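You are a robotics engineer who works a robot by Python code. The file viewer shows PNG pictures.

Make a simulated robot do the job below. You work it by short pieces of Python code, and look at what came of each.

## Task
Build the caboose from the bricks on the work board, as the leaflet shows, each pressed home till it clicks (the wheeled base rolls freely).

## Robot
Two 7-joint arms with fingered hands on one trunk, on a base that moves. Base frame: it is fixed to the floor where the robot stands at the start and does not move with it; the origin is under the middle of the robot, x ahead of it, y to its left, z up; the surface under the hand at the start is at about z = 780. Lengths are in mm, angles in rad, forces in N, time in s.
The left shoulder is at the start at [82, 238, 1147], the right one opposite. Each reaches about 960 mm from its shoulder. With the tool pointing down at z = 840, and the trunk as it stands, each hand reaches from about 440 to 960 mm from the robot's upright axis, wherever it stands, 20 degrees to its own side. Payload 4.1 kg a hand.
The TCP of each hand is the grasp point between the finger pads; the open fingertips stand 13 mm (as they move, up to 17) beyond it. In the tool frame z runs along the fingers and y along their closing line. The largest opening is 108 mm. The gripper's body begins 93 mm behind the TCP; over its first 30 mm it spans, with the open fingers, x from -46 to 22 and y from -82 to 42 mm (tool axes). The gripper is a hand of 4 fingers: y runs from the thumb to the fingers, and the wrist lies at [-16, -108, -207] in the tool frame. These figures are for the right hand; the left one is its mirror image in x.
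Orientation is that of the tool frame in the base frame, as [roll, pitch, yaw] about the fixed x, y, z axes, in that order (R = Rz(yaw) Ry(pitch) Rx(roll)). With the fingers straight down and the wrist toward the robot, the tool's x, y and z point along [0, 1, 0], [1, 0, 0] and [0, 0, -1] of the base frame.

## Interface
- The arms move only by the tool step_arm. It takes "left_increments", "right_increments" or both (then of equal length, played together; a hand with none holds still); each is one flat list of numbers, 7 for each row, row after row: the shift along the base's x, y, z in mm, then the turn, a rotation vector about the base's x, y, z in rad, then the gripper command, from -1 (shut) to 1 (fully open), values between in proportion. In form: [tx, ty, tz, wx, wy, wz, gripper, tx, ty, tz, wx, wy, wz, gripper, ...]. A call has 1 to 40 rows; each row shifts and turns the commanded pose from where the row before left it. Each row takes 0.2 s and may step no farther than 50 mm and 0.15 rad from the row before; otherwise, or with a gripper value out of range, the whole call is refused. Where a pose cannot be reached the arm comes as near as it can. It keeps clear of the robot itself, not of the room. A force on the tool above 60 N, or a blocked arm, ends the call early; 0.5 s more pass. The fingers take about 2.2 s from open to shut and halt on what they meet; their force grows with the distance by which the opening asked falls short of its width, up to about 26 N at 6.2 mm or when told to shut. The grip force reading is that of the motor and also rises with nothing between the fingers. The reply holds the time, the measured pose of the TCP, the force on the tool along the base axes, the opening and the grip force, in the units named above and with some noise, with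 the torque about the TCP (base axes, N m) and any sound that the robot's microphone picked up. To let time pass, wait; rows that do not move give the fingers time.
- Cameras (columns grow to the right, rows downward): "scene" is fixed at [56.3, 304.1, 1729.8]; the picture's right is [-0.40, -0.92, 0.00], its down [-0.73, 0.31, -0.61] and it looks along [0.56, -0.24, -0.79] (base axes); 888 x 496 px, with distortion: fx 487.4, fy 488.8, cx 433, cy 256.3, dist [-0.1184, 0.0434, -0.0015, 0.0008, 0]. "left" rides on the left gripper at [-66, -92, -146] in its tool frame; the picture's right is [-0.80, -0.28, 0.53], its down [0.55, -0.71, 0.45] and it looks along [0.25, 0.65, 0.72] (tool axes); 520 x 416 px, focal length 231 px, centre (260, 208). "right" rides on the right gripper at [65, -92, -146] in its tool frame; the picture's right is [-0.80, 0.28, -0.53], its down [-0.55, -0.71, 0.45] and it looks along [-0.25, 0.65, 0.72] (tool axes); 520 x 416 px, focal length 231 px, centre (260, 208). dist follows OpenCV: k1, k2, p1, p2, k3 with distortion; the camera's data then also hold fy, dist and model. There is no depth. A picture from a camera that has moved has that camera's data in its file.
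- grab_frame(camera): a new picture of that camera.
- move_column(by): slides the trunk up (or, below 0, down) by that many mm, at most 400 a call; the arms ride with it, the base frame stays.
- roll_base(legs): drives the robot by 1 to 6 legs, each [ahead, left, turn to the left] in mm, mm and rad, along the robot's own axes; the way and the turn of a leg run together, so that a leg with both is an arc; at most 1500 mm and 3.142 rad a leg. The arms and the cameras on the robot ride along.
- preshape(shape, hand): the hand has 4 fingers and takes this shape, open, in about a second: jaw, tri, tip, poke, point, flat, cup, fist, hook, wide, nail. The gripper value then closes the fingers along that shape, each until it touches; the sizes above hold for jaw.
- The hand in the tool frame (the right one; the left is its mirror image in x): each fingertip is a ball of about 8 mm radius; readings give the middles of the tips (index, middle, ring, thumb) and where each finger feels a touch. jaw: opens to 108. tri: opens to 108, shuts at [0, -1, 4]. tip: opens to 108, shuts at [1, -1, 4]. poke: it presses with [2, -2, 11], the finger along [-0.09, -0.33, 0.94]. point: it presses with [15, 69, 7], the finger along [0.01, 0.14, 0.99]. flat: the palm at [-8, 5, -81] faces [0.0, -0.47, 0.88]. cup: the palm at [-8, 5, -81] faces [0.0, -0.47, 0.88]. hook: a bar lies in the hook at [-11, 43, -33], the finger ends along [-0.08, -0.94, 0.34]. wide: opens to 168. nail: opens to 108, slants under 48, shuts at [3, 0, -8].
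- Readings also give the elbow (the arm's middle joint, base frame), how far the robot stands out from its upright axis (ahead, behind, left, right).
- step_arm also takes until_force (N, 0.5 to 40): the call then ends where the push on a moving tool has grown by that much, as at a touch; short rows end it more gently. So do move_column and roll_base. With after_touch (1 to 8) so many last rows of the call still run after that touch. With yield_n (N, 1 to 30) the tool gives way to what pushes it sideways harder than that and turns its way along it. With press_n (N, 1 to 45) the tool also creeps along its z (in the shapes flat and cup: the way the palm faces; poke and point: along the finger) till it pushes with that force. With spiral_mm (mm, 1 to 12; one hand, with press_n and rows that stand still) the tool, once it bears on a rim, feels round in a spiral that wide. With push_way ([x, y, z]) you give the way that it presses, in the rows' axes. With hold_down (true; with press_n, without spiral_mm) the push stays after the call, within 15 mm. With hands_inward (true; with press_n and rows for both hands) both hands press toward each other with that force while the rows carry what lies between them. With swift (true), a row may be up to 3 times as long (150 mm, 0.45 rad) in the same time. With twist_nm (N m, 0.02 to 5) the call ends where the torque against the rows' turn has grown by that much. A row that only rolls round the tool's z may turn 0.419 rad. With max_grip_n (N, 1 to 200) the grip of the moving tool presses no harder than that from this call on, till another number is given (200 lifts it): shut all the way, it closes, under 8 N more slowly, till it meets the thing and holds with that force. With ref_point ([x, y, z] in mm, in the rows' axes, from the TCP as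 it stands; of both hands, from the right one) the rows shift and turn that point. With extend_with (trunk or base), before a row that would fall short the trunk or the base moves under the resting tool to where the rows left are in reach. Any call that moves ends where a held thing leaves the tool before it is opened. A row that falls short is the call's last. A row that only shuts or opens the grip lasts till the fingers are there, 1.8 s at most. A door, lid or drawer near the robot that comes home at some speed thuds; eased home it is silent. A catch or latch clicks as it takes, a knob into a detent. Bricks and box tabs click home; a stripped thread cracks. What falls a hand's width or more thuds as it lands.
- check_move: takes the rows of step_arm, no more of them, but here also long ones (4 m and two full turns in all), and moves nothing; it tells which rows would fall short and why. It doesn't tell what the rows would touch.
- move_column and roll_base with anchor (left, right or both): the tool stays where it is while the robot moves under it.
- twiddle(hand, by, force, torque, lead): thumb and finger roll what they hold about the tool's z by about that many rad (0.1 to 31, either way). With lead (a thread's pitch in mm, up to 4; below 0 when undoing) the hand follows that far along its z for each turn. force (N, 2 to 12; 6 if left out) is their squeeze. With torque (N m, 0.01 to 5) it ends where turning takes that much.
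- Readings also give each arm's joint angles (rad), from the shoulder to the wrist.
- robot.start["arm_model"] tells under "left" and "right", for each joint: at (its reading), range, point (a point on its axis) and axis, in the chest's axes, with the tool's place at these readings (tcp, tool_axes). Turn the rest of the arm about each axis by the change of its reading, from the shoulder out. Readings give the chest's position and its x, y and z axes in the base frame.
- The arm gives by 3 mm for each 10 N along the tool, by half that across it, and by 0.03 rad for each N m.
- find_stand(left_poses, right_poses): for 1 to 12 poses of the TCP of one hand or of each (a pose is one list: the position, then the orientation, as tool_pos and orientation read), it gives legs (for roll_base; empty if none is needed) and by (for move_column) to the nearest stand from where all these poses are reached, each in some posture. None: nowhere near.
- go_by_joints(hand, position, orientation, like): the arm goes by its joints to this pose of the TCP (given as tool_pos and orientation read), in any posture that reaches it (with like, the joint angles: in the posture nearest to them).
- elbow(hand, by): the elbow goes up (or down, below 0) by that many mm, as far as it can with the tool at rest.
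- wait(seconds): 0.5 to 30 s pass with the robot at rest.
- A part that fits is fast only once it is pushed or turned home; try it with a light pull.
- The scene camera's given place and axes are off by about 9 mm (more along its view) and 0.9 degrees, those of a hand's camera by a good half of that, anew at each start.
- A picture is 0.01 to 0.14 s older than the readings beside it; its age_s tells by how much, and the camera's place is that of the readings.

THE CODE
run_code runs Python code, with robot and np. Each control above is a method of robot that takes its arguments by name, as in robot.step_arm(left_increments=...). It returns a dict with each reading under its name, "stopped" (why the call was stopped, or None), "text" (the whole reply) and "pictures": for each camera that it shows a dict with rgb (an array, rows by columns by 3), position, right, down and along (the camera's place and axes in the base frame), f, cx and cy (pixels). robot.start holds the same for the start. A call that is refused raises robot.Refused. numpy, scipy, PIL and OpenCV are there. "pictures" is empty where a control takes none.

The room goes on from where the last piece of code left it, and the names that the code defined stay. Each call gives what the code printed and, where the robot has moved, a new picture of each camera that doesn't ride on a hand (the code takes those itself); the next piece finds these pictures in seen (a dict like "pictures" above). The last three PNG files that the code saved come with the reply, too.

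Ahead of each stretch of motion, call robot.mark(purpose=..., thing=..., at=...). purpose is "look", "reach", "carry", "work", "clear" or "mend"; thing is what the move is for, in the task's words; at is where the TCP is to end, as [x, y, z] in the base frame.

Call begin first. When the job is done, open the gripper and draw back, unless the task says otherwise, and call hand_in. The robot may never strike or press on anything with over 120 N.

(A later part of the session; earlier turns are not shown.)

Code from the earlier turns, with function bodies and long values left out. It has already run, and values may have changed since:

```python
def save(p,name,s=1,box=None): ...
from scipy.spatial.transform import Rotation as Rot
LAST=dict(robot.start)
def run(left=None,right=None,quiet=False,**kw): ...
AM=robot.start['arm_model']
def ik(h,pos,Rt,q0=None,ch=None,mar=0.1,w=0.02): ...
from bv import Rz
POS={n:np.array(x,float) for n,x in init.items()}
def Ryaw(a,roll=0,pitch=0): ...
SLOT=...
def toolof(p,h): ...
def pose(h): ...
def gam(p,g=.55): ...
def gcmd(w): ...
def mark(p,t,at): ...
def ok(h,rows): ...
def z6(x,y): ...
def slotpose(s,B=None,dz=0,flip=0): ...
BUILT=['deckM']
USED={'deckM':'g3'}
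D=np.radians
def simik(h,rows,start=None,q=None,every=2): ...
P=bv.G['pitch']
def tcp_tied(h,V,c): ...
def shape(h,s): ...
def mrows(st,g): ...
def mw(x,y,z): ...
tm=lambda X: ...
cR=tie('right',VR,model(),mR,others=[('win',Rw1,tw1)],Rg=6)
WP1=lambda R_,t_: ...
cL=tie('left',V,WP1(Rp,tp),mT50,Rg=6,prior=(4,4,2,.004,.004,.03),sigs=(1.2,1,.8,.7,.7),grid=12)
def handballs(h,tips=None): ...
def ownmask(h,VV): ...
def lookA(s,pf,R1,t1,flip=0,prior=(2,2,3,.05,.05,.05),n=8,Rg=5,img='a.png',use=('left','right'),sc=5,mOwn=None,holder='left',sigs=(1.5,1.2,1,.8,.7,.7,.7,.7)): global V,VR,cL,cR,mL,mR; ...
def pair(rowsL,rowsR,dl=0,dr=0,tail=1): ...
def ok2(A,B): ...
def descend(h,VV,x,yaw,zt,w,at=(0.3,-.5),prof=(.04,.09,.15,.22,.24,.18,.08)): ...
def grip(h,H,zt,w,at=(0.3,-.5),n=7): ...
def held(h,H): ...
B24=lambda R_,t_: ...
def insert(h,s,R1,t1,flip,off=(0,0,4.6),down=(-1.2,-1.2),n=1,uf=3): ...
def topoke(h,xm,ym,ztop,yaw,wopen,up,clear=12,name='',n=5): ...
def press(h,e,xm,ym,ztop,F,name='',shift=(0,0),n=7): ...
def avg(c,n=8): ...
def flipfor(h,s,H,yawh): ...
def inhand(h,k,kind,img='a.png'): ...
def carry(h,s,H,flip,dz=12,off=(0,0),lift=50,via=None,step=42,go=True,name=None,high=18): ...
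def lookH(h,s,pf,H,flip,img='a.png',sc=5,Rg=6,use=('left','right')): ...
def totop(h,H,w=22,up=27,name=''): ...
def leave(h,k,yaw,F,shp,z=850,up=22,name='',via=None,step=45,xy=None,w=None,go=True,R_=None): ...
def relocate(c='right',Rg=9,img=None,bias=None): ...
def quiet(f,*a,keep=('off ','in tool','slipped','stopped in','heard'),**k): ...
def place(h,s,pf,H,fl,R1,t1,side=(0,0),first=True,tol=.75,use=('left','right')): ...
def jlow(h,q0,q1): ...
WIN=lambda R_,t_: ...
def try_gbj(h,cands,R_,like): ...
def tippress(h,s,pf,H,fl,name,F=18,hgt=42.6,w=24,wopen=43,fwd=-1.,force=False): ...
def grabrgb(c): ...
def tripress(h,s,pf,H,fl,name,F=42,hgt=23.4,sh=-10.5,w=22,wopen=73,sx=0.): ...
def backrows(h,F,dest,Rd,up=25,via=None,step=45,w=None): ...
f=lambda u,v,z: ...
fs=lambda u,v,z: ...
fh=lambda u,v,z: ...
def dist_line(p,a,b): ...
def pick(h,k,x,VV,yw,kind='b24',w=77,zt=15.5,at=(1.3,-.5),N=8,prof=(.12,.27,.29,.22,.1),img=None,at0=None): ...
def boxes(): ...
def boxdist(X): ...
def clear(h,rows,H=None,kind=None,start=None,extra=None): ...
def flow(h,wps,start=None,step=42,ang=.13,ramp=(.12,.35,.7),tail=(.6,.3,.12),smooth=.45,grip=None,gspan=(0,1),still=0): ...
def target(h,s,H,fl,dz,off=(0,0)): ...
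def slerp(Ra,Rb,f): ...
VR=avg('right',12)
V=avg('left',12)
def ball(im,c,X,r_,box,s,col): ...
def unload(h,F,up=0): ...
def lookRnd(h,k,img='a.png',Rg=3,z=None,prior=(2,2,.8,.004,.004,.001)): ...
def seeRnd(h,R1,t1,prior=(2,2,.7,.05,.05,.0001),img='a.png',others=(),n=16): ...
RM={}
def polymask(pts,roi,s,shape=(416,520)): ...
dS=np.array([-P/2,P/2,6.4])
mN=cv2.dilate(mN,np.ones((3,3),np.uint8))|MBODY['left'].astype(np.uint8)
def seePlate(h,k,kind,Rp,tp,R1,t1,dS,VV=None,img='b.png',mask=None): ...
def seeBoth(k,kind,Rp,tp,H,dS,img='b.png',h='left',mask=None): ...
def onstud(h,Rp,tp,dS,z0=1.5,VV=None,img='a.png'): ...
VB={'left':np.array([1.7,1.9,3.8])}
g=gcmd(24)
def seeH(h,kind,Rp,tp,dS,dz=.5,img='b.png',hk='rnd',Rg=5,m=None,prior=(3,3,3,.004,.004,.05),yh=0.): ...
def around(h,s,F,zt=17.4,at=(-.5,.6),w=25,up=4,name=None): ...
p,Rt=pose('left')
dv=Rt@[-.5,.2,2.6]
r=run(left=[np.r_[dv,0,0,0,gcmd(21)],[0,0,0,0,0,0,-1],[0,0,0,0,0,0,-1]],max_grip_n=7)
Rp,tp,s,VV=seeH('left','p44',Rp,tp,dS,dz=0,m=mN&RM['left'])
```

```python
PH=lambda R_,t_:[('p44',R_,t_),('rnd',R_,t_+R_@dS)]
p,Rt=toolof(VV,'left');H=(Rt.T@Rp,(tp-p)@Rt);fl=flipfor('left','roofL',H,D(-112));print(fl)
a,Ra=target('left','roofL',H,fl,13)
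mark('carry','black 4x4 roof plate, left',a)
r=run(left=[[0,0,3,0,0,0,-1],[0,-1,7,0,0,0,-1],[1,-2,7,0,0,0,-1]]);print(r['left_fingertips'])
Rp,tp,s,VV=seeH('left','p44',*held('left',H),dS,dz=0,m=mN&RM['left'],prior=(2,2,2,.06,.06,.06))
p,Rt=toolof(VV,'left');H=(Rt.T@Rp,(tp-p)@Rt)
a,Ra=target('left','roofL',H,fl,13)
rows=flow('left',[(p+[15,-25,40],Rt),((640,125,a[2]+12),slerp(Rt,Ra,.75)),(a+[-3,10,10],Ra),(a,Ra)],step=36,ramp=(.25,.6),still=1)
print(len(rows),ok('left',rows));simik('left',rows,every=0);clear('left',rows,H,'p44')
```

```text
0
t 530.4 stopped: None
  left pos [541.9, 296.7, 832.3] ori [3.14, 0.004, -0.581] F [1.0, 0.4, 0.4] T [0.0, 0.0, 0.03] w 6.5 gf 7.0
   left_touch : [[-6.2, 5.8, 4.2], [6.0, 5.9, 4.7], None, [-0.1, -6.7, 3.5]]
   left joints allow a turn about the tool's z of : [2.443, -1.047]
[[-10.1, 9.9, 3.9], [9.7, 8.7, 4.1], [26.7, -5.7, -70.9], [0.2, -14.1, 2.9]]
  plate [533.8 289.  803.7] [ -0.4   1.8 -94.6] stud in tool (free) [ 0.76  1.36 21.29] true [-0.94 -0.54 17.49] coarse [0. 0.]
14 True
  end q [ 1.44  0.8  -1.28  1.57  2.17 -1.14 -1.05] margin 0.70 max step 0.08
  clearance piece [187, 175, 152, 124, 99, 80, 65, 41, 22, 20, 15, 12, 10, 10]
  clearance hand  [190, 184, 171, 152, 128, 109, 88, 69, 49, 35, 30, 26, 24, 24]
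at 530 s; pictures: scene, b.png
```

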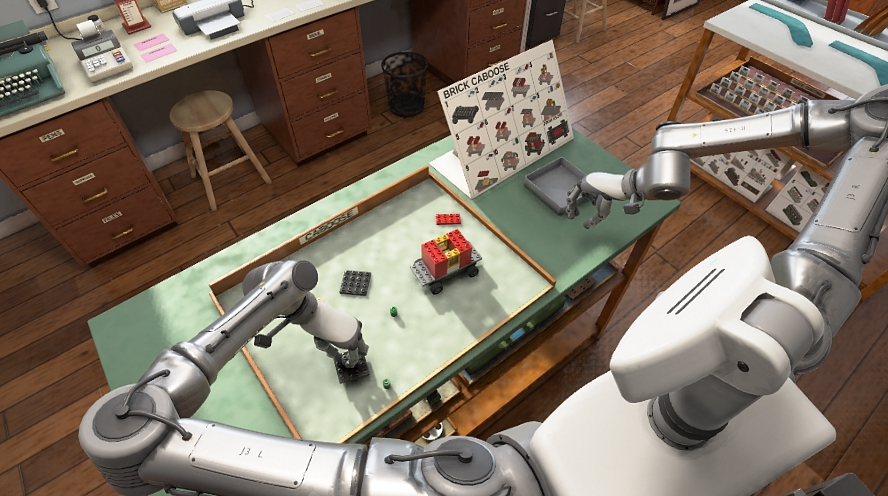

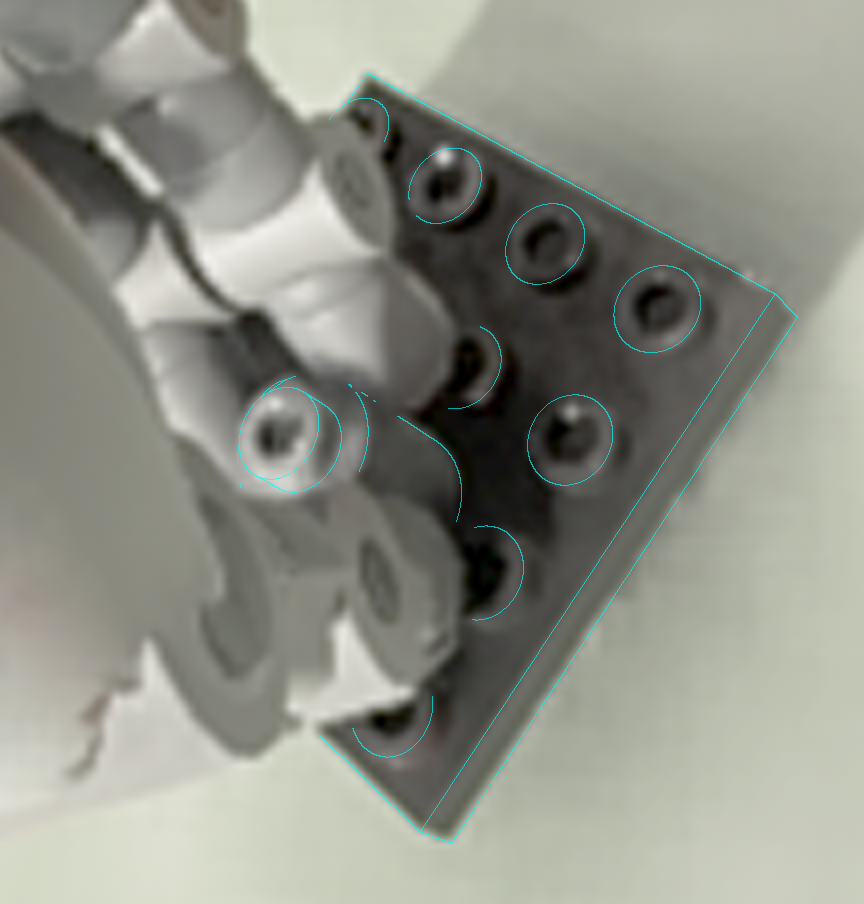

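```python
r=run(left=rows);print(r['left_fingertips']);assert not r['stopped']
_own0=ownmask
OWN={}
def ownmask(h,VV): return OWN[h] if OWN.get(h) is not None else _own0(h,VV)
OWN['left']=(mN&RM['left']).astype(_own0('left',VV).dtype)
R1,t1,H=quiet(lookH,'left','roofL',PH,H,fl,sc=5,keep=('off ','in tool','slipped','tie','mfit'))
save(gam(V,.6),'l.png',4,(170,130,420,380));save(gam(VR,.7),'r.png',6,(10,20,190,160))
```

```text
t 534.4 stopped: None
  left pos [689.3, 47.9, 927.1] ori [3.123, -0.023, -0.401] F [-0.2, -0.1, -0.3] T [0.02, 0.0, 0.02] w 5.6 gf 7.0
   left_touch : [[-6.3, 6.6, 4.2], [6.1, 5.6, 4.2], None, [-0.3, -6.9, 2.5]]
   left joints allow a turn about the tool's z of : [2.269, -0.698]
[[-9.4, 10.0, 3.5], [9.7, 8.7, 4.1], [26.7, -5.7, -70.9], [0.2, -14.1, 2.9]]
  tie left [ 0.75 -1.46 -1.93  0.25  0.04 -0.19] sc 16 coarse [-1.  0.] 0.58/0.23
  tie left [ 0.68 -1.31 -1.57  0.13  0.19 -0.31] sc 16 coarse [-1.  0.] 0.61/0.24
  tie right [0.74 2.67 0.29 0.27 0.07 0.21] sc 11 coarse [-1. -2.] 0.49/0.21
  mfit d [-0.01 -0.38  0.17 -0.94  0.21  0.52] sd [0.03 0.06 0.04 0.11 0.08 0.07] sc [9, 11] last 0.01
  off roofL model xyz [-0.31 -0.97 15.17] rot deg [ 0.21 -1.06  0.53]
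  in tool [-2.39 12.07 27.43] was [-2.54 11.99 27.9 ]
at 534 s; pictures: scene, a.png, l.png, r.png
```

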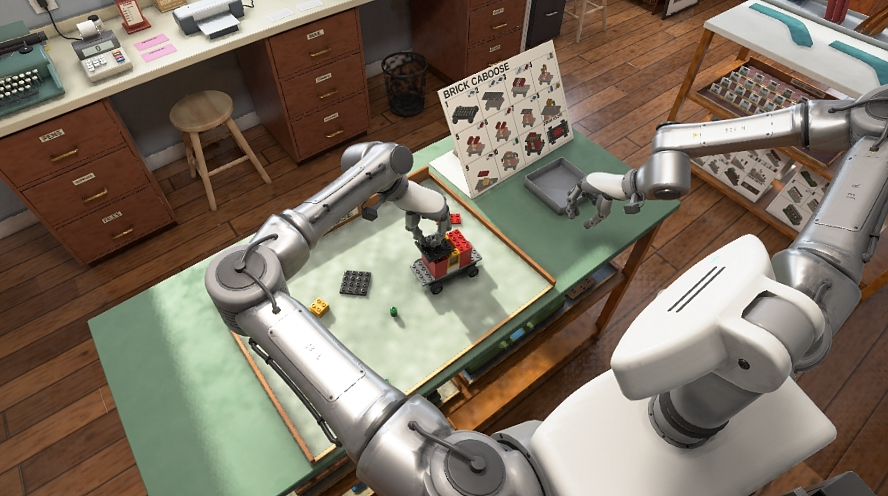

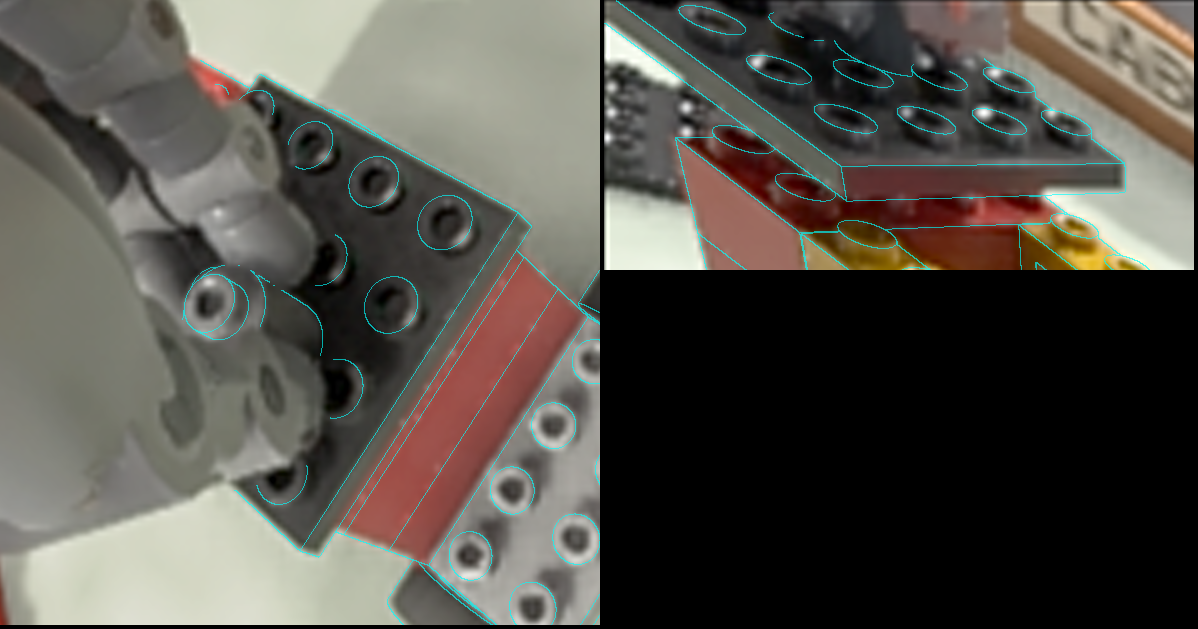

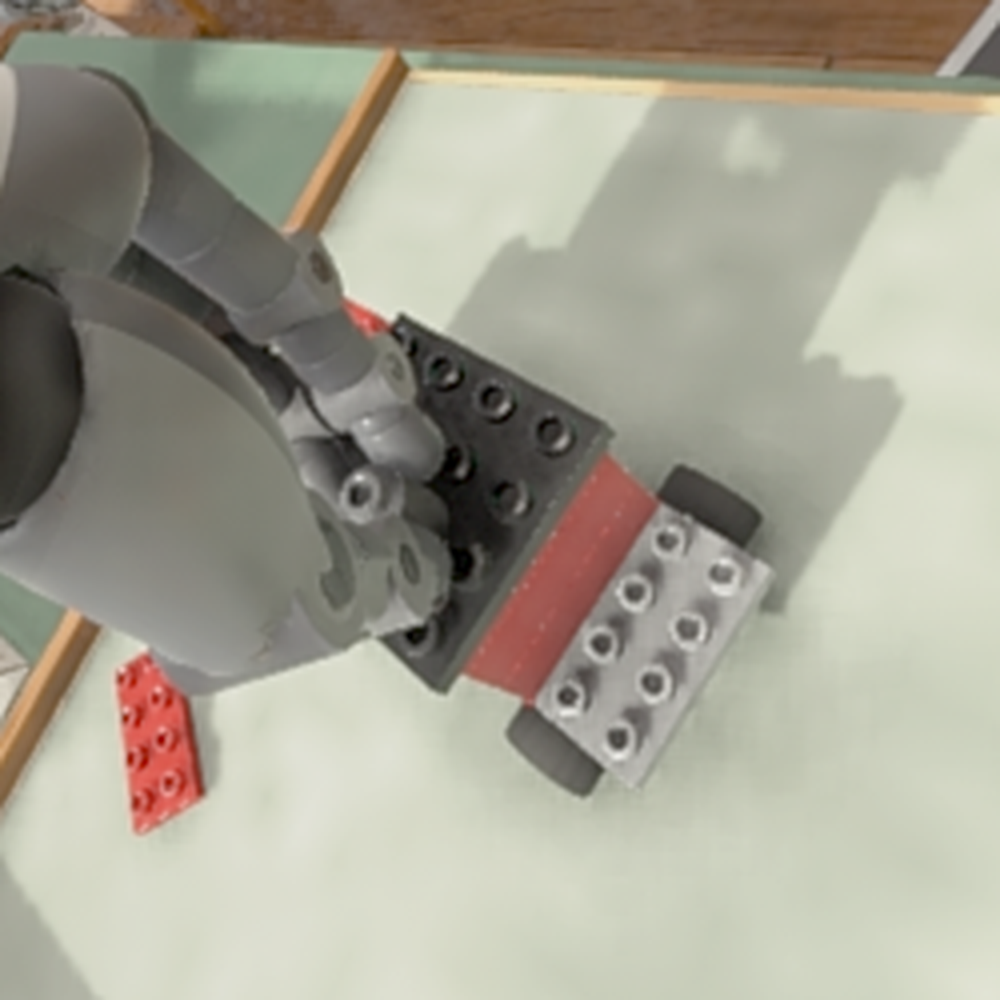

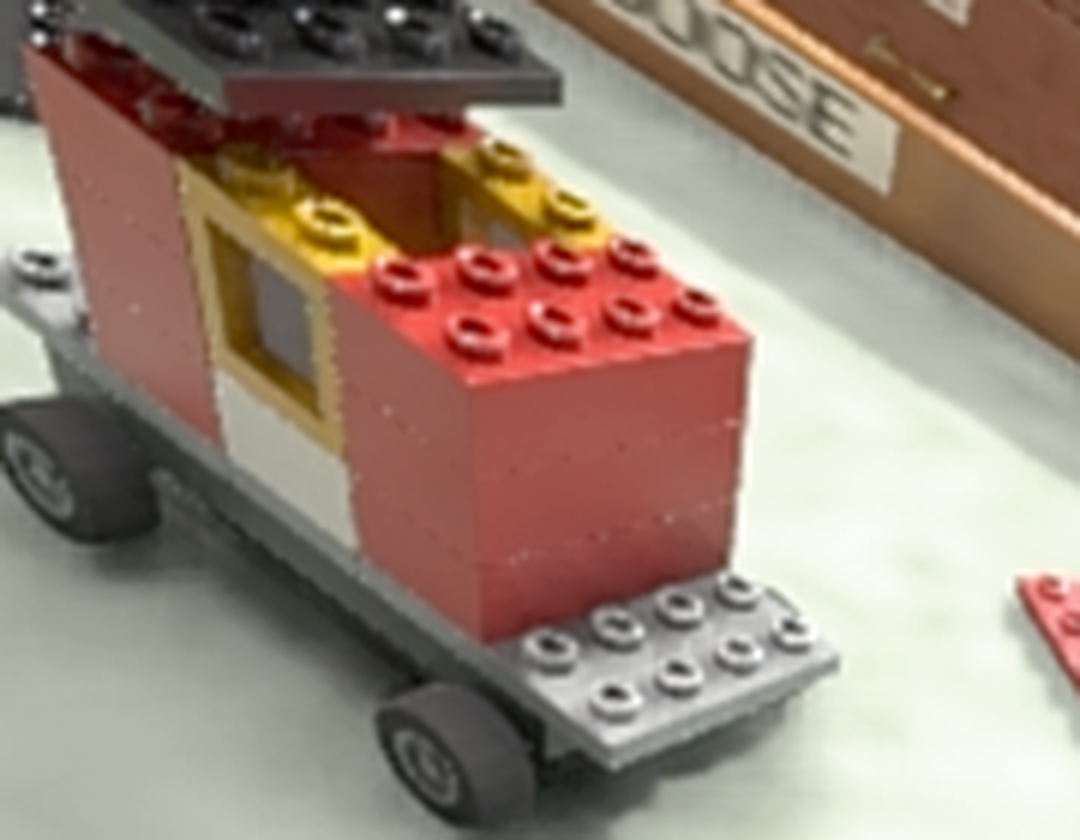

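```python
R1,t1,H=place('left','roofL',PH,H,fl,R1,t1,side=(0,0))
```

```text
off roofL model xyz [-0.53 -0.59  5.68] rot deg [-0.11 -0.98 -0.44]
  in tool [-2.38 12.24 27.42] was [-2.39 12.07 27.43]
   F [0.3, 2.3, 2.1]
  off roofL model xyz [ 0.41 -0.22  3.51] rot deg [-0.08 -0.65 -0.23]
  in tool [-2.15 12.47 27.26] was [-2.38 12.24 27.42]
in the lead-in
at 537 s; pictures: scene, a.png
```

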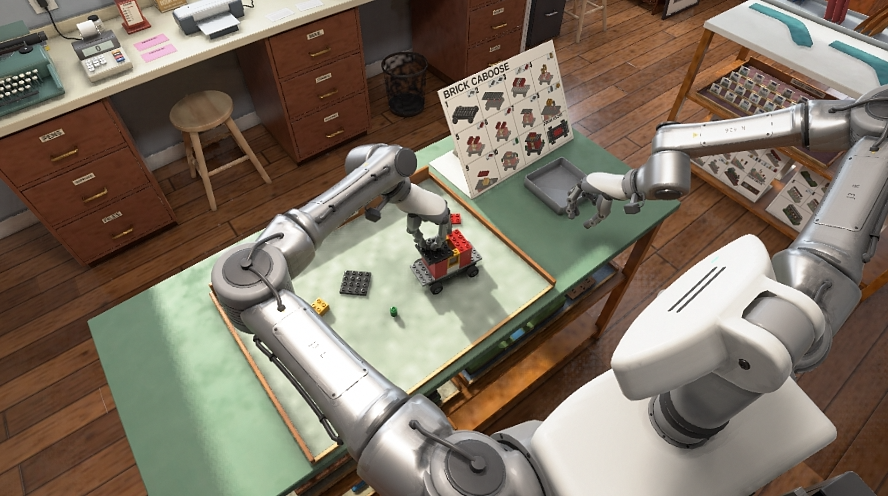

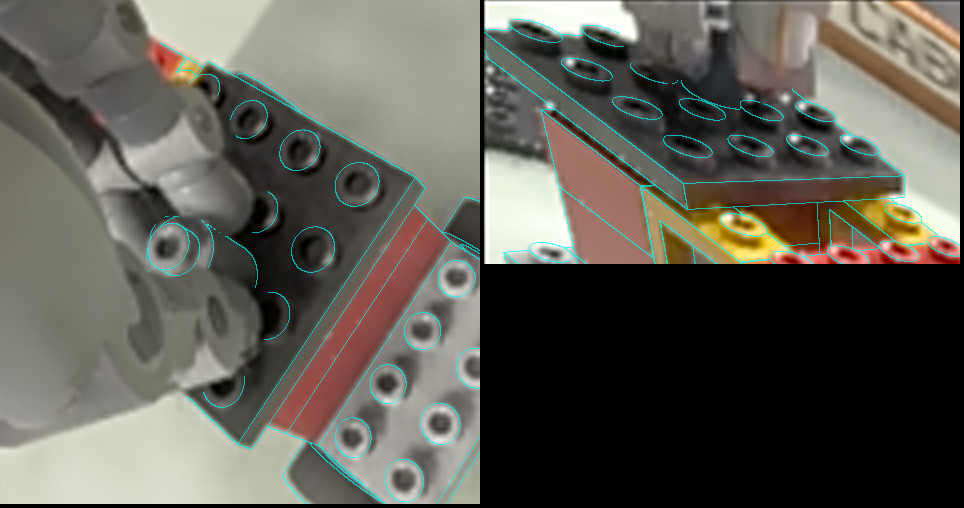

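```python
g=gcmd(19);p,Rt=pose('left');mark('work','black 4x4 roof plate, left',p-[0,0,4])
r=run(left=[[0,0,0,0,0,0,g]],max_grip_n=12,quiet=True)
r=run(left=[[0,0,0,0,0,0,g]]*8,press_n=45,push_way=[0,0,-1]);print(r['left_fingertips'])
OWN['left']=None
R1,t1=quiet(lookA,'roofL',PH,*slotpose('roofL',dz=.5,flip=fl),flip=fl,img='a.png',Rg=7,sc=5)
def cop(h):
    F=np.array(LAST[h+'_wrist_force']);T=np.array(LAST[h+'_ft_torque'])*1000;pt,Rtt=tcp_tied(h,V if h=='left' else VR,cL if h=='left' else cR)
    q=pt+Rtt@VB.get(h,np.zeros(3));r_=np.array([(-T[1]-12*F[0])/F[2],(T[0]-12*F[1])/F[2],-12]);print('  force acts at (model)',tm(q+r_).round(1),'tips',tm(np.array(LAST[h+'_fingertips'])@Rtt.T+q).round(1).tolist())
cop('left')
```

```text
t 540.6 stopped: None
  left pos [689.1, 44.3, 906.9] ori [-3.14, -0.011, -0.398] F [-3.9, 0.8, 46.9] T [0.01, 0.18, -0.07] w 20.3 gf 6.8
   left_mean force : [-2.22, -0.18, 31.31]
   left_touch : [[-9.4, 13.7, 9.5], [9.1, 10.7, 6.3], None, [0.0, -16.6, 11.5]]
   right_mean force : [-0.04, -0.03, -0.1]
   left joints allow a turn about the tool's z of : [2.269, -0.698]
[[-9.7, 13.8, 3.9], [10.7, 13.1, 1.4], [26.8, -4.7, -70.7], [-0.2, -14.0, 2.4]]
  off roofL model xyz [ 0.24 -0.33  0.46] rot deg [-0.16 -1.81 -0.21]
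  force acts at (model) [-41.9   4.   72. ] tips [[-34.2, -8.3, 80.1], [-25.0, 9.9, 82.7], [-33.1, 32.0, 155.0], [-54.0, 13.4, 81.7]]
at 541 s; pictures: scene, a.png
```

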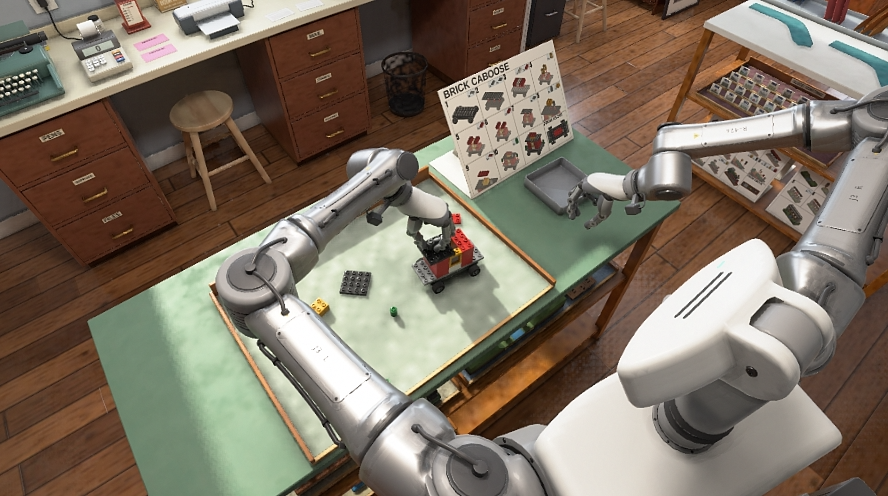

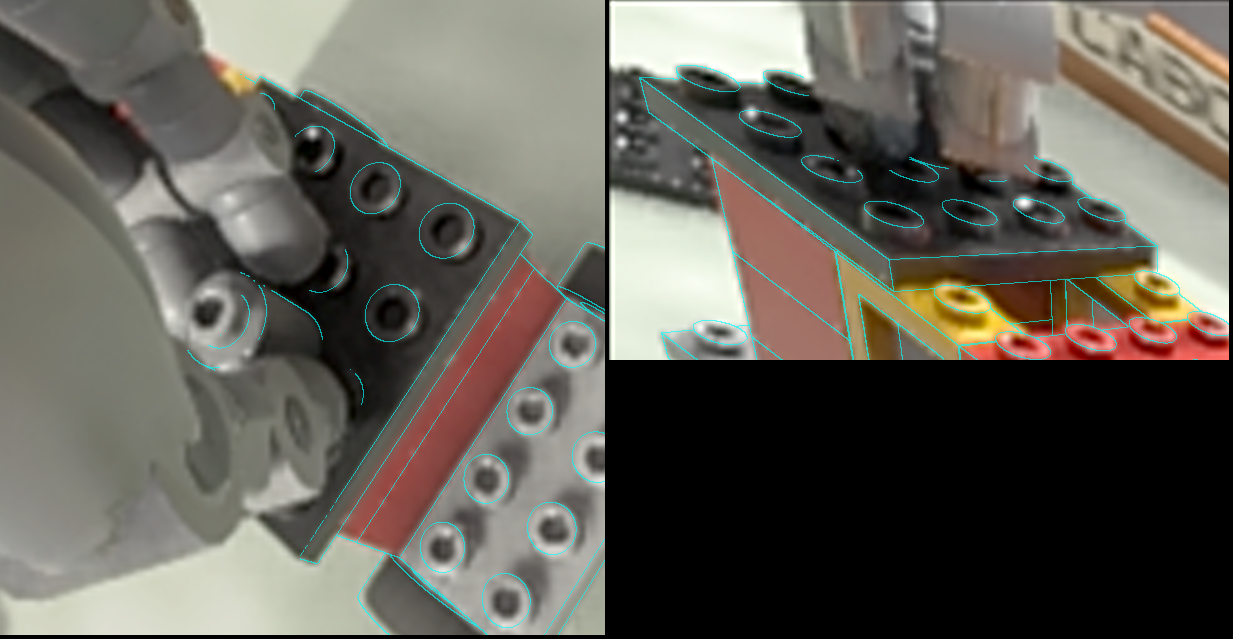

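```python
def rock(h,piv_tool,axis_tool,angs,g):
    p,Rt=pose(h);c=p+Rt@np.array(piv_tool,float);ax=Rt@np.array(axis_tool,float);rows=[]
    for a_ in angs:
        Q=Rot.from_rotvec(ax*a_).as_matrix();pn=c+Q@(p-c);rows.append(np.r_[pn-p,ax*a_,g]);p=pn
    return np.array(rows)
g=gcmd(24)
rows=np.vstack([rock('left',(0,13.5,12),(1,0,0),[.03,.04,.04],g)]+[np.r_[np.zeros(6),g]]*4)
r=run(left=rows,press_n=45,push_way=[0,0,-1]);print(r['left_fingertips'])
R1,t1=quiet(lookA,'roofL',PH,*slotpose('roofL',dz=.3,flip=fl),flip=fl,img='a.png',Rg=7,sc=5);cop('left')
```

```text
t 542.5 stopped: None
  left pos [689.9, 40.6, 910.8] ori [-3.046, -0.014, -0.391] F [2.6, 0.2, 46.3] T [-0.66, 0.26, 0.11] w 23.9 gf 0.0
   left_mean force : [-1.51, -0.03, 44.7]
   left_touch : [[-8.6, 17.1, 9.6], [10.2, 15.5, 9.4], None, None]
   right_mean force : [0.28, -0.32, 0.19]
   left joints allow a turn about the tool's z of : [2.443, -3.316]
   heard : click
[[-9.6, 19.3, 3.4], [9.0, 17.9, 1.9], [27.6, -7.3, -60.0], [0.8, -21.1, 3.4]]
  off roofL model xyz [ 0.17 -0.42  0.09] rot deg [-0.42 -0.51  0.15]
  force acts at (model) [-14.4   0.4  73.3] tips [[-15.9, -9.3, 80.0], [-8.2, 7.6, 82.0], [-16.8, 32.3, 146.2], [-46.3, 19.0, 83.9]]
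at 543 s; pictures: scene, a.png
```

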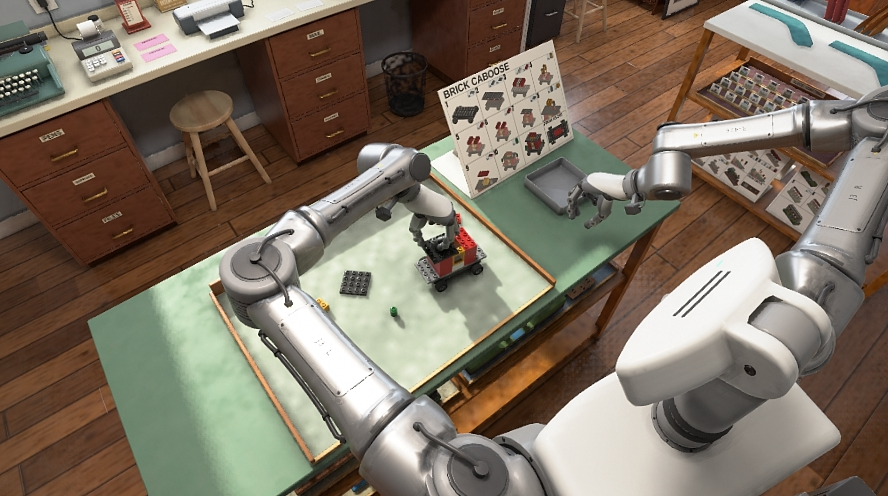

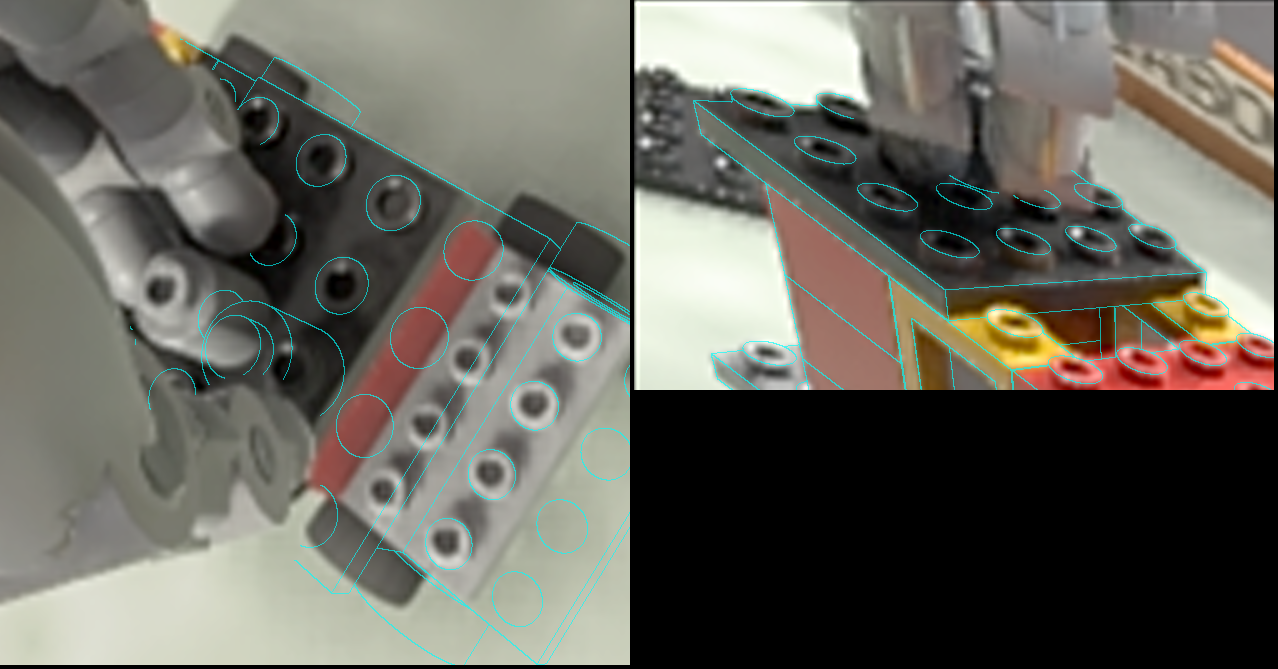

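```python
BUILT.append('roofL');USED['roofL']='k2'
SLOT['tmp']=('rnd',-40,8,70.4,0);BUILT.append('tmp')
quiet(relocate,'right',keep=('base',),Rg=12);print(POS['base'])
quiet(lookA,'roofL',None,None,None,img='a.png',Rg=3,sc=3,keep=('tie',));cop('left')
POKE={'right':[[2,-2,3],[-10,-8,-59],[-27,-8,-59],[-7,-8,-35]]}
def bodyballs(h,p,Rt,tips=None,shp=None):
    s0=LAST[h+'_shape']
    if shp: LAST[h+'_shape']=shp
    hb=handballs(h,tips);LAST[h+'_shape']=s0;sg=-1 if h=='left' else 1
    hb=hb+[(np.array([sg*66.,-92,-150]),26),(np.array([sg*35.,-85,-160]),22),(np.array([-sg*16.,-108,-207]),62)]
    return np.array([p+Rt@c for c,_ in hb]),np.array([r_ for _,r_ in hb])
def gap(A,B): return (np.linalg.norm(A[0][:,None]-B[0][None],axis=2)-A[1][:,None]-B[1][None]).min()
RL=Ryaw(D(-113));pL=mw(-39,8.5,70.4+20);BL=bodyballs('left',pL,RL,tips=[[-9.5,10,4],[9.5,10,4],[27,-7,-65],[0,-14,3]])
Bm=Rz(POS['base'][2]);q0=np.array(LAST['right_joint angles'])
for xy in ((24,8),(24,-8),(24,-24),(40,-8)):
  for yw in (16,35,55):
    for lean in (0,15,25):
        Rr=Rot.from_rotvec(Bm@[0,D(lean),0]).as_matrix()@Ryaw(D(yw));pr=mw(*xy,68.2)-Rr@np.array([2,-2,13])
        q,e1,e2=ik('right',pr,Rr,np.array([1.944,.644,-2.012,1.782,-2.066,.834,-1.395]));rg=np.array(AM['right']['range'])
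        print(xy,yw,lean,'gap %.0f'%gap(BL,bodyballs('right',pr,Rr,POKE['right'],'poke')),'margin %.2f'%np.minimum(q-rg[:,0],rg[:,1]-q).min(),q.round(1),round(e1,1))
```

```text
base [687.02  -6.54] -84.3
  base [687.07  -6.41] -84.3
[686.37  -8.21  -1.47]
  tie left [ 1.58  0.53 -0.35  0.04 -0.1   0.36] sc 17 coarse [0. 2.] 0.51/0.20
  tie right [ 0.78  1.81  0.17  0.1  -0.07  0.07] sc 12 coarse [ 0. -1.] 0.54/0.20
  force acts at (model) [-31.4   1.4  72.3] tips [[-32.9, -8.3, 78.9], [-25.2, 8.7, 80.9], [-34.0, 33.2, 145.2], [-63.4, 20.0, 82.9]]
(24, 8) 16 0 gap -26 margin 0.54 [ 1.9  0.7 -2.   1.7 -1.9  0.7 -1.8] 0.0
(24, 8) 16 15 gap 3 margin 0.51 [ 1.9  0.8 -2.1  1.7 -2.   0.4 -1.6] 0.0
(24, 8) 16 25 gap 22 margin 0.54 [ 1.8  0.9 -2.   1.7 -2.1  0.3 -1.5] 0.0
(24, 8) 35 0 gap -28 margin 0.62 [ 1.8  0.8 -1.9  1.6 -1.7  0.5 -2.4] 0.0
(24, 8) 35 15 gap 0 margin 0.49 [ 1.6  0.9 -1.8  1.6 -1.6  0.3 -2.5] 0.1
(24, 8) 35 25 gap 13 margin 0.46 [ 1.8  0.8 -2.1  1.7 -2.4 -0.  -1.5] 0.0
(24, 8) 55 0 gap -31 margin 0.10 [ 2.2  0.5 -2.5  1.6 -2.6 -0.2 -1.3] 0.0
(24, 8) 55 15 gap -7 margin 0.30 [ 2.   0.7 -2.3  1.6 -2.6 -0.2 -1.5] 0.0
(24, 8) 55 25 gap 4 margin 0.30 [ 1.8  0.8 -2.1  1.6 -2.6 -0.3 -1.6] 0.0
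(24, -8) 16 0 gap -24 margin 0.53 [ 2.   0.7 -2.   1.7 -1.9  0.7 -1.7] 0.0
(24, -8) 16 15 gap 4 margin 0.54 [ 1.9  0.8 -2.   1.8 -2.1  0.4 -1.5] 0.0
(24, -8) 16 25 gap 18 margin 0.60 [ 1.8  0.9 -2.   1.8 -2.2  0.3 -1.4] 0.0
(24, -8) 35 0 gap -28 margin 0.55 [ 1.9  0.8 -2.   1.7 -1.8  0.5 -2.2] 0.0
(24, -8) 35 15 gap -6 margin 0.34 [ 2.   0.8 -2.2  1.7 -2.3  0.1 -1.5] 0.0
(24, -8) 35 25 gap 9 margin 0.50 [ 1.8  0.9 -2.1  1.7 -2.4  0.  -1.5] 0.0
(24, -8) 55 0 gap -33 margin 0.10 [ 2.2  0.5 -2.5  1.7 -2.5 -0.1 -1.4] 0.0
(24, -8) 55 15 gap -20 margin 0.32 [ 2.   0.8 -2.2  1.7 -2.5 -0.2 -1.5] 0.0
(24, -8) 55 25 gap -2 margin 0.31 [ 1.8  0.9 -2.1  1.7 -2.6 -0.2 -1.6] 0.0
(24, -24) 16 0 gap -22 margin 0.53 [ 2.   0.7 -2.   1.8 -2.   0.7 -1.6] 0.0
(24, -24) 16 15 gap 2 margin 0.57 [ 1.9  0.8 -2.   1.8 -2.1  0.5 -1.5] 0.0
(24, -24) 16 25 gap 19 margin 0.62 [ 1.8  0.9 -1.9  1.9 -2.2  0.4 -1.4] 0.0
(24, -24) 35 0 gap -21 margin 0.47 [ 2.   0.8 -2.1  1.8 -1.8  0.4 -2.1] 0.0
(24, -24) 35 15 gap -11 margin 0.39 [ 2.   0.8 -2.2  1.8 -2.3  0.1 -1.6] 0.0
(24, -24) 35 25 gap 8 margin 0.50 [ 1.8  0.9 -2.   1.8 -2.4  0.1 -1.6] 0.0
(24, -24) 55 0 gap -26 margin 0.12 [ 2.2  0.5 -2.4  1.7 -2.5 -0.1 -1.4] 0.0
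(24, -24) 55 15 gap -13 margin 0.33 [ 2.   0.8 -2.2  1.7 -2.5 -0.1 -1.6] 0.0
(24, -24) 55 25 gap 1 margin 0.31 [ 1.8  0.9 -2.1  1.7 -2.5 -0.2 -1.6] 0.0
(40, -8) 16 0 gap -10 margin 0.51 [ 2.   0.7 -2.1  1.8 -2.   0.7 -1.7] 0.0
(40, -8) 16 15 gap 20 margin 0.51 [ 1.9  0.8 -2.1  1.8 -2.1  0.4 -1.6] 0.0
(40, -8) 16 25 gap 33 margin 0.56 [ 1.8  0.9 -2.   1.8 -2.2  0.3 -1.5] 0.0
(40, -8) 35 0 gap -14 margin 0.55 [ 1.9  0.8 -2.   1.7 -1.7  0.5 -2.3] 0.0
(40, -8) 35 15 gap 8 margin 0.31 [ 2.   0.8 -2.3  1.8 -2.3  0.1 -1.5] 0.0
(40, -8) 35 25 gap 25 margin 0.47 [ 1.8  0.9 -2.1  1.7 -2.4 -0.  -1.5] 0.0
(40, -8) 55 0 gap -23 margin 0.10 [ 2.2  0.5 -2.5  1.7 -2.5 -0.1 -1.4] 0.0
(40, -8) 55 15 gap -6 margin 0.30 [ 2.   0.8 -2.3  1.7 -2.6 -0.2 -1.5] 0.0
(40, -8) 55 25 gap 14 margin 0.29 [ 1.8  0.9 -2.1  1.7 -2.6 -0.3 -1.6] 0.0
at 543 s; pictures: a.png
```

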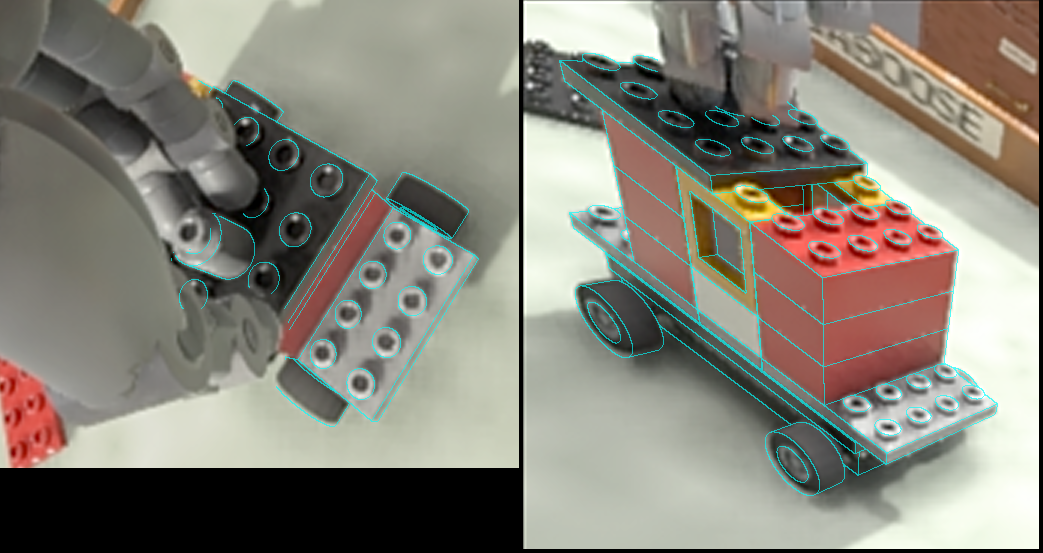

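```python
mark('reach','the caboose, to hold it down',mw(24,8,68.2+12))
shape('right','poke')
Rr=Rot.from_rotvec(Bm@[0,D(25),0]).as_matrix()@Ryaw(D(16));pr=mw(24,8,68.2+8+11)-Rr@np.array([2,-1,4])
p2,R2=pose('right')
rr=flow('right',[(pr+[-8,-45,14],Rr),(pr,Rr)],step=45,ramp=(.3,.7),tail=(.6,.25))
pt,Rtt=tcp_tied('left',V,cL);p,Rt=toolof(V,'left');Q=Rt@Rtt.T
goal=mw(-P*2.5,P/2,70.4)-RL@(np.array([-.5,.6,20.])+VB['left']);dv=Q@(goal-pt);dr=Rot.from_matrix(RL@Rtt.T).as_rotvec();print(dv,dr);g=gcmd(25)
rl=np.array([[0,0,14,0,0,0,g],[0,0,11.5,0,0,0,g],np.r_[dv*.3+[0,0,dv[2]*.3],dr*.3,g],np.r_[dv*[.4,.4,.3],dr*.4,g],np.r_[dv*[.3,.3,.1],dr*.3,g]])
A,B=pair(rl,rr,tail=1);print(len(A),ok2(A,B));simik('right',rr,every=0);print(LAST['right_fingertips'])
```

```text
shape poke [[2.5, 2.8, 4.0], [-9.6, -2.8, -47.9], [-27.9, -7.7, -55.7], [7.2, 0.5, -40.9]] [607.7, -294.4, 923.8]
[ 0.34 -4.66  5.99] [-0.08  0.05 -0.01]
10 every row is in reach

  end q [ 1.7   0.93 -1.85  1.73 -1.97  0.36 -1.73] margin 0.72 max step 0.09
[[2.5, 2.8, 4.0], [-9.6, -2.8, -47.9], [-27.9, -7.7, -55.7], [7.2, 0.5, -40.9]]
at 545 s; pictures: scene
```

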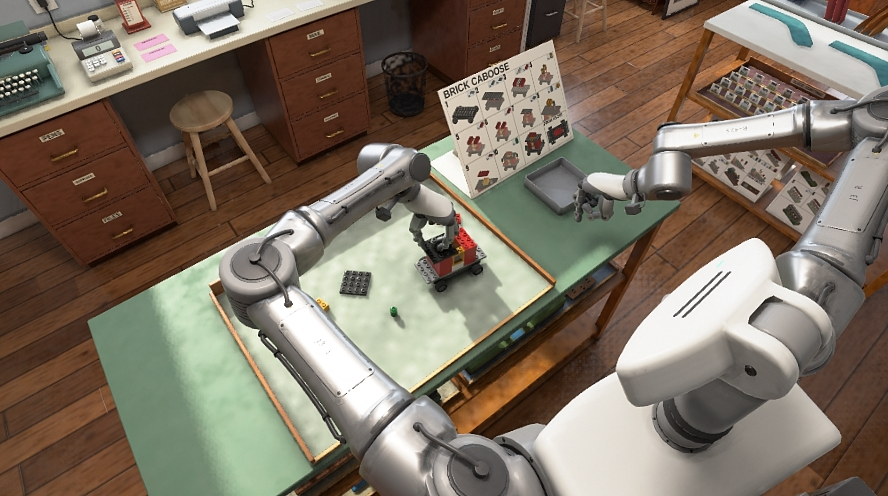

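```python
r=run(left=A,right=B);print(r['left_fingertips'])
quiet(relocate,'left',keep=('base',),Rg=8)
quiet(lookA,'roofL',None,None,None,img='a.png',Rg=4,sc=3,keep=('tie',))
def tipsM(h):
    pt,Rtt=tcp_tied(h,V if h=='left' else VR,cL if h=='left' else cR);q=pt+Rtt@VB.get(h,np.zeros(3));t=tm(np.array(LAST[h+'_fingertips'])@Rtt.T+q);print('  ',h,'tips in model',t.round(1).tolist());return t,q,Rtt
tipsM('left');tipsM('right');save(gam(VR,.8),'r.png',2)
```

```text
t 547.4 stopped: None
  left pos [689.0, 41.0, 918.4] ori [-3.119, 0.013, -0.402] F [0.9, 0.3, 0.2] T [0.02, -0.01, 0.01] w 25.7 gf 0.0
  right pos [698.4, -33.3, 914.9] ori [3.06, -0.428, 1.867] F [0.2, 0.0, -0.5] T [-0.04, 0.01, -0.01] w 0.2 gf 0.1
   left joints allow a turn about the tool's z of : [2.269, -2.618]
   right joints allow a turn about the tool's z of : [6.283, -2.793]
[[-9.8, 19.8, 3.9], [9.0, 19.6, 4.5], [27.6, -7.3, -60.0], [0.8, -21.1, 3.4]]
  base [685.34  -3.13] -84.4
  base [685.34  -3.12] -84.4
  tie left [-0.    0.19 -0.8   0.14 -0.02  0.04] sc 15 coarse [0. 0.] 0.51/0.21
  tie right [-0.01  3.7   0.81  0.04  0.03 -0.24] sc 18 coarse [-4. -3.] 0.45/0.18
   left tips in model [[-26.6, -10.8, 88.7], [-17.8, 5.8, 87.8], [-30.9, 35.1, 152.6], [-57.4, 18.1, 89.9]]
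   right tips in model [[29.6, 10.1, 88.5], [65.1, 7.7, 132.7], [85.1, 6.3, 132.7], [48.0, 5.2, 132.9]]
at 547 s; pictures: scene, a.png, r.png
```

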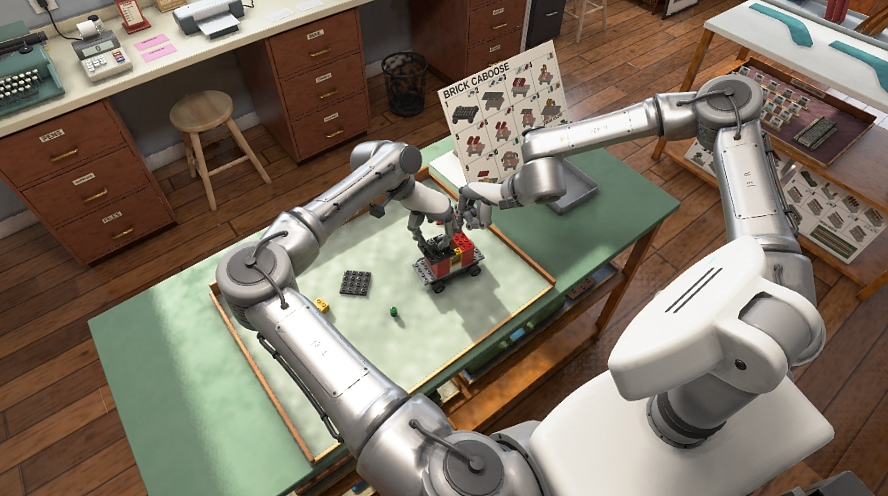

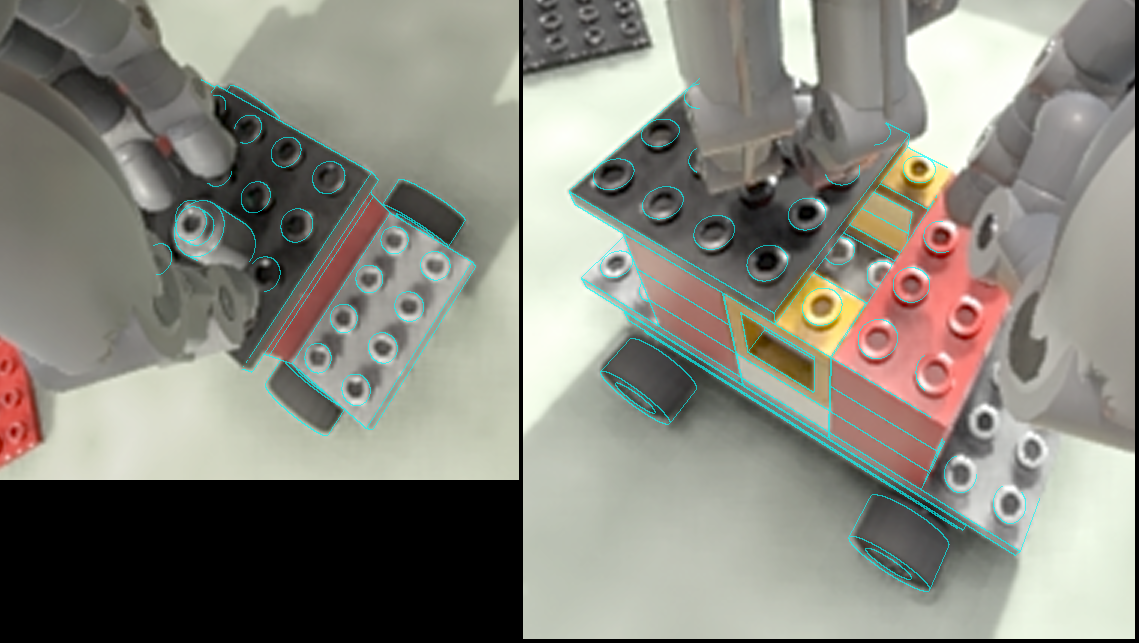

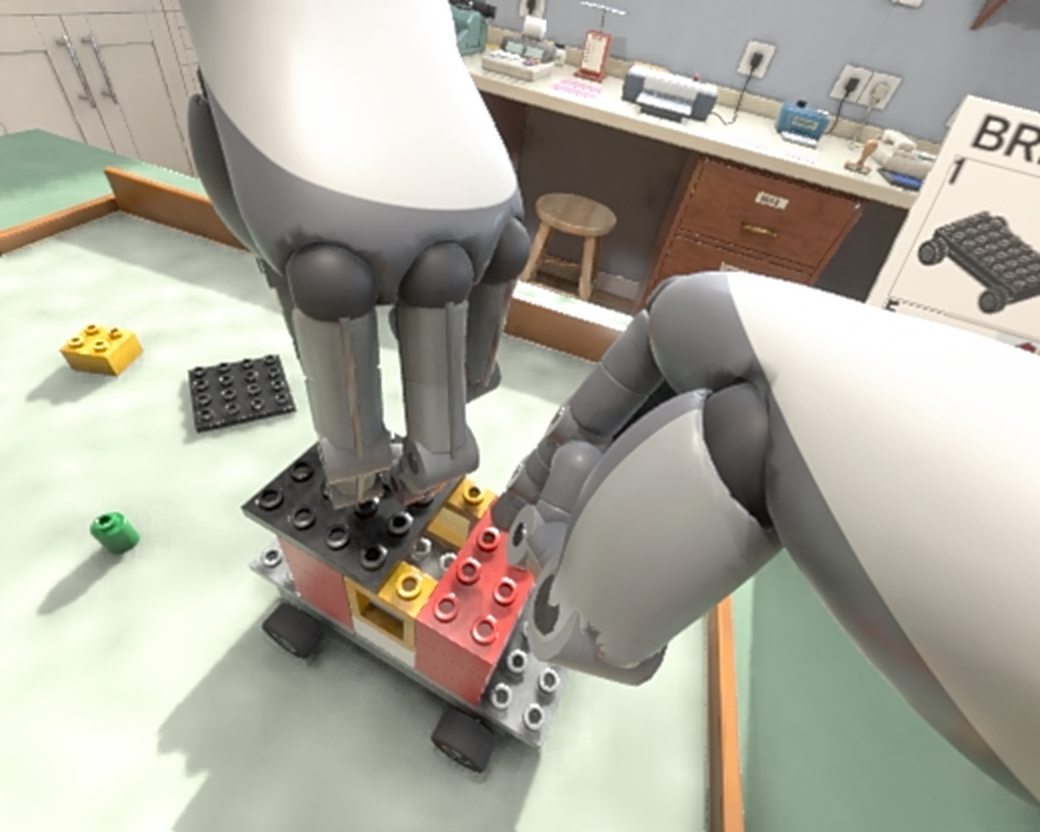

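```python
mark('work','the caboose, held down',mw(24,8,80))
r=run(right=mrows([(-4,-1.5,-4.5),(-1,0,-4)],1),quiet=True)
r=run(right=mrows([(0,0,0)]*6,1),press_n=20,push_way=[0,0,-1],hold_down=True)
quiet(relocate,'left',keep=('base',),Rg=8)
quiet(lookA,'roofL',None,None,None,img='a.png',Rg=4,sc=3,keep=('tie',))
tL,q,Rtt=tipsM('left');tipsM('right');s=(mw(-P*2.5,P/2,70.4)-q)@Rtt;print('handle in tool, true',s,'tilt',Rot.from_matrix(RL@Rtt.T).as_rotvec())
```

```text
t 549.8 stopped: None
  right pos [698.1, -27.7, 897.6] ori [3.051, -0.433, 1.87] F [3.5, 0.6, 19.9] T [0.05, 0.03, -0.02] w 0.2 gf 0.0
   left_mean force : [-0.03, 0.16, -0.28]
   right_mean force : [3.26, 0.13, 14.75]
   right_still pressing with : 20
   right_touch : [[1.0, -1.0, 6.5], None, None, None]
   right joints allow a turn about the tool's z of : [6.283, -2.793]
  base [686.69  -2.05] -84.4
  base [686.67  -1.73] -84.4
  tie left [ 0.01 -0.14 -1.32  0.17 -0.06  0.01] sc 16 coarse [0. 0.] 0.53/0.23
  tie right [-0.2   1.83  1.06  0.01  0.02 -0.17] sc 16 coarse [-2. -2.] 0.49/0.20
   left tips in model [[-26.5, -11.5, 88.2], [-17.7, 5.1, 87.3], [-30.7, 34.4, 152.1], [-57.3, 17.4, 89.4]]
   right tips in model [[24.2, 8.5, 74.2], [59.5, 8.5, 117.2], [79.5, 7.0, 117.0], [42.5, 6.6, 117.0]]
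handle in tool, true [ 1.13 -0.85 21.96] tilt [-0.02 -0.    0.  ]
at 550 s; pictures: scene, a.png
```

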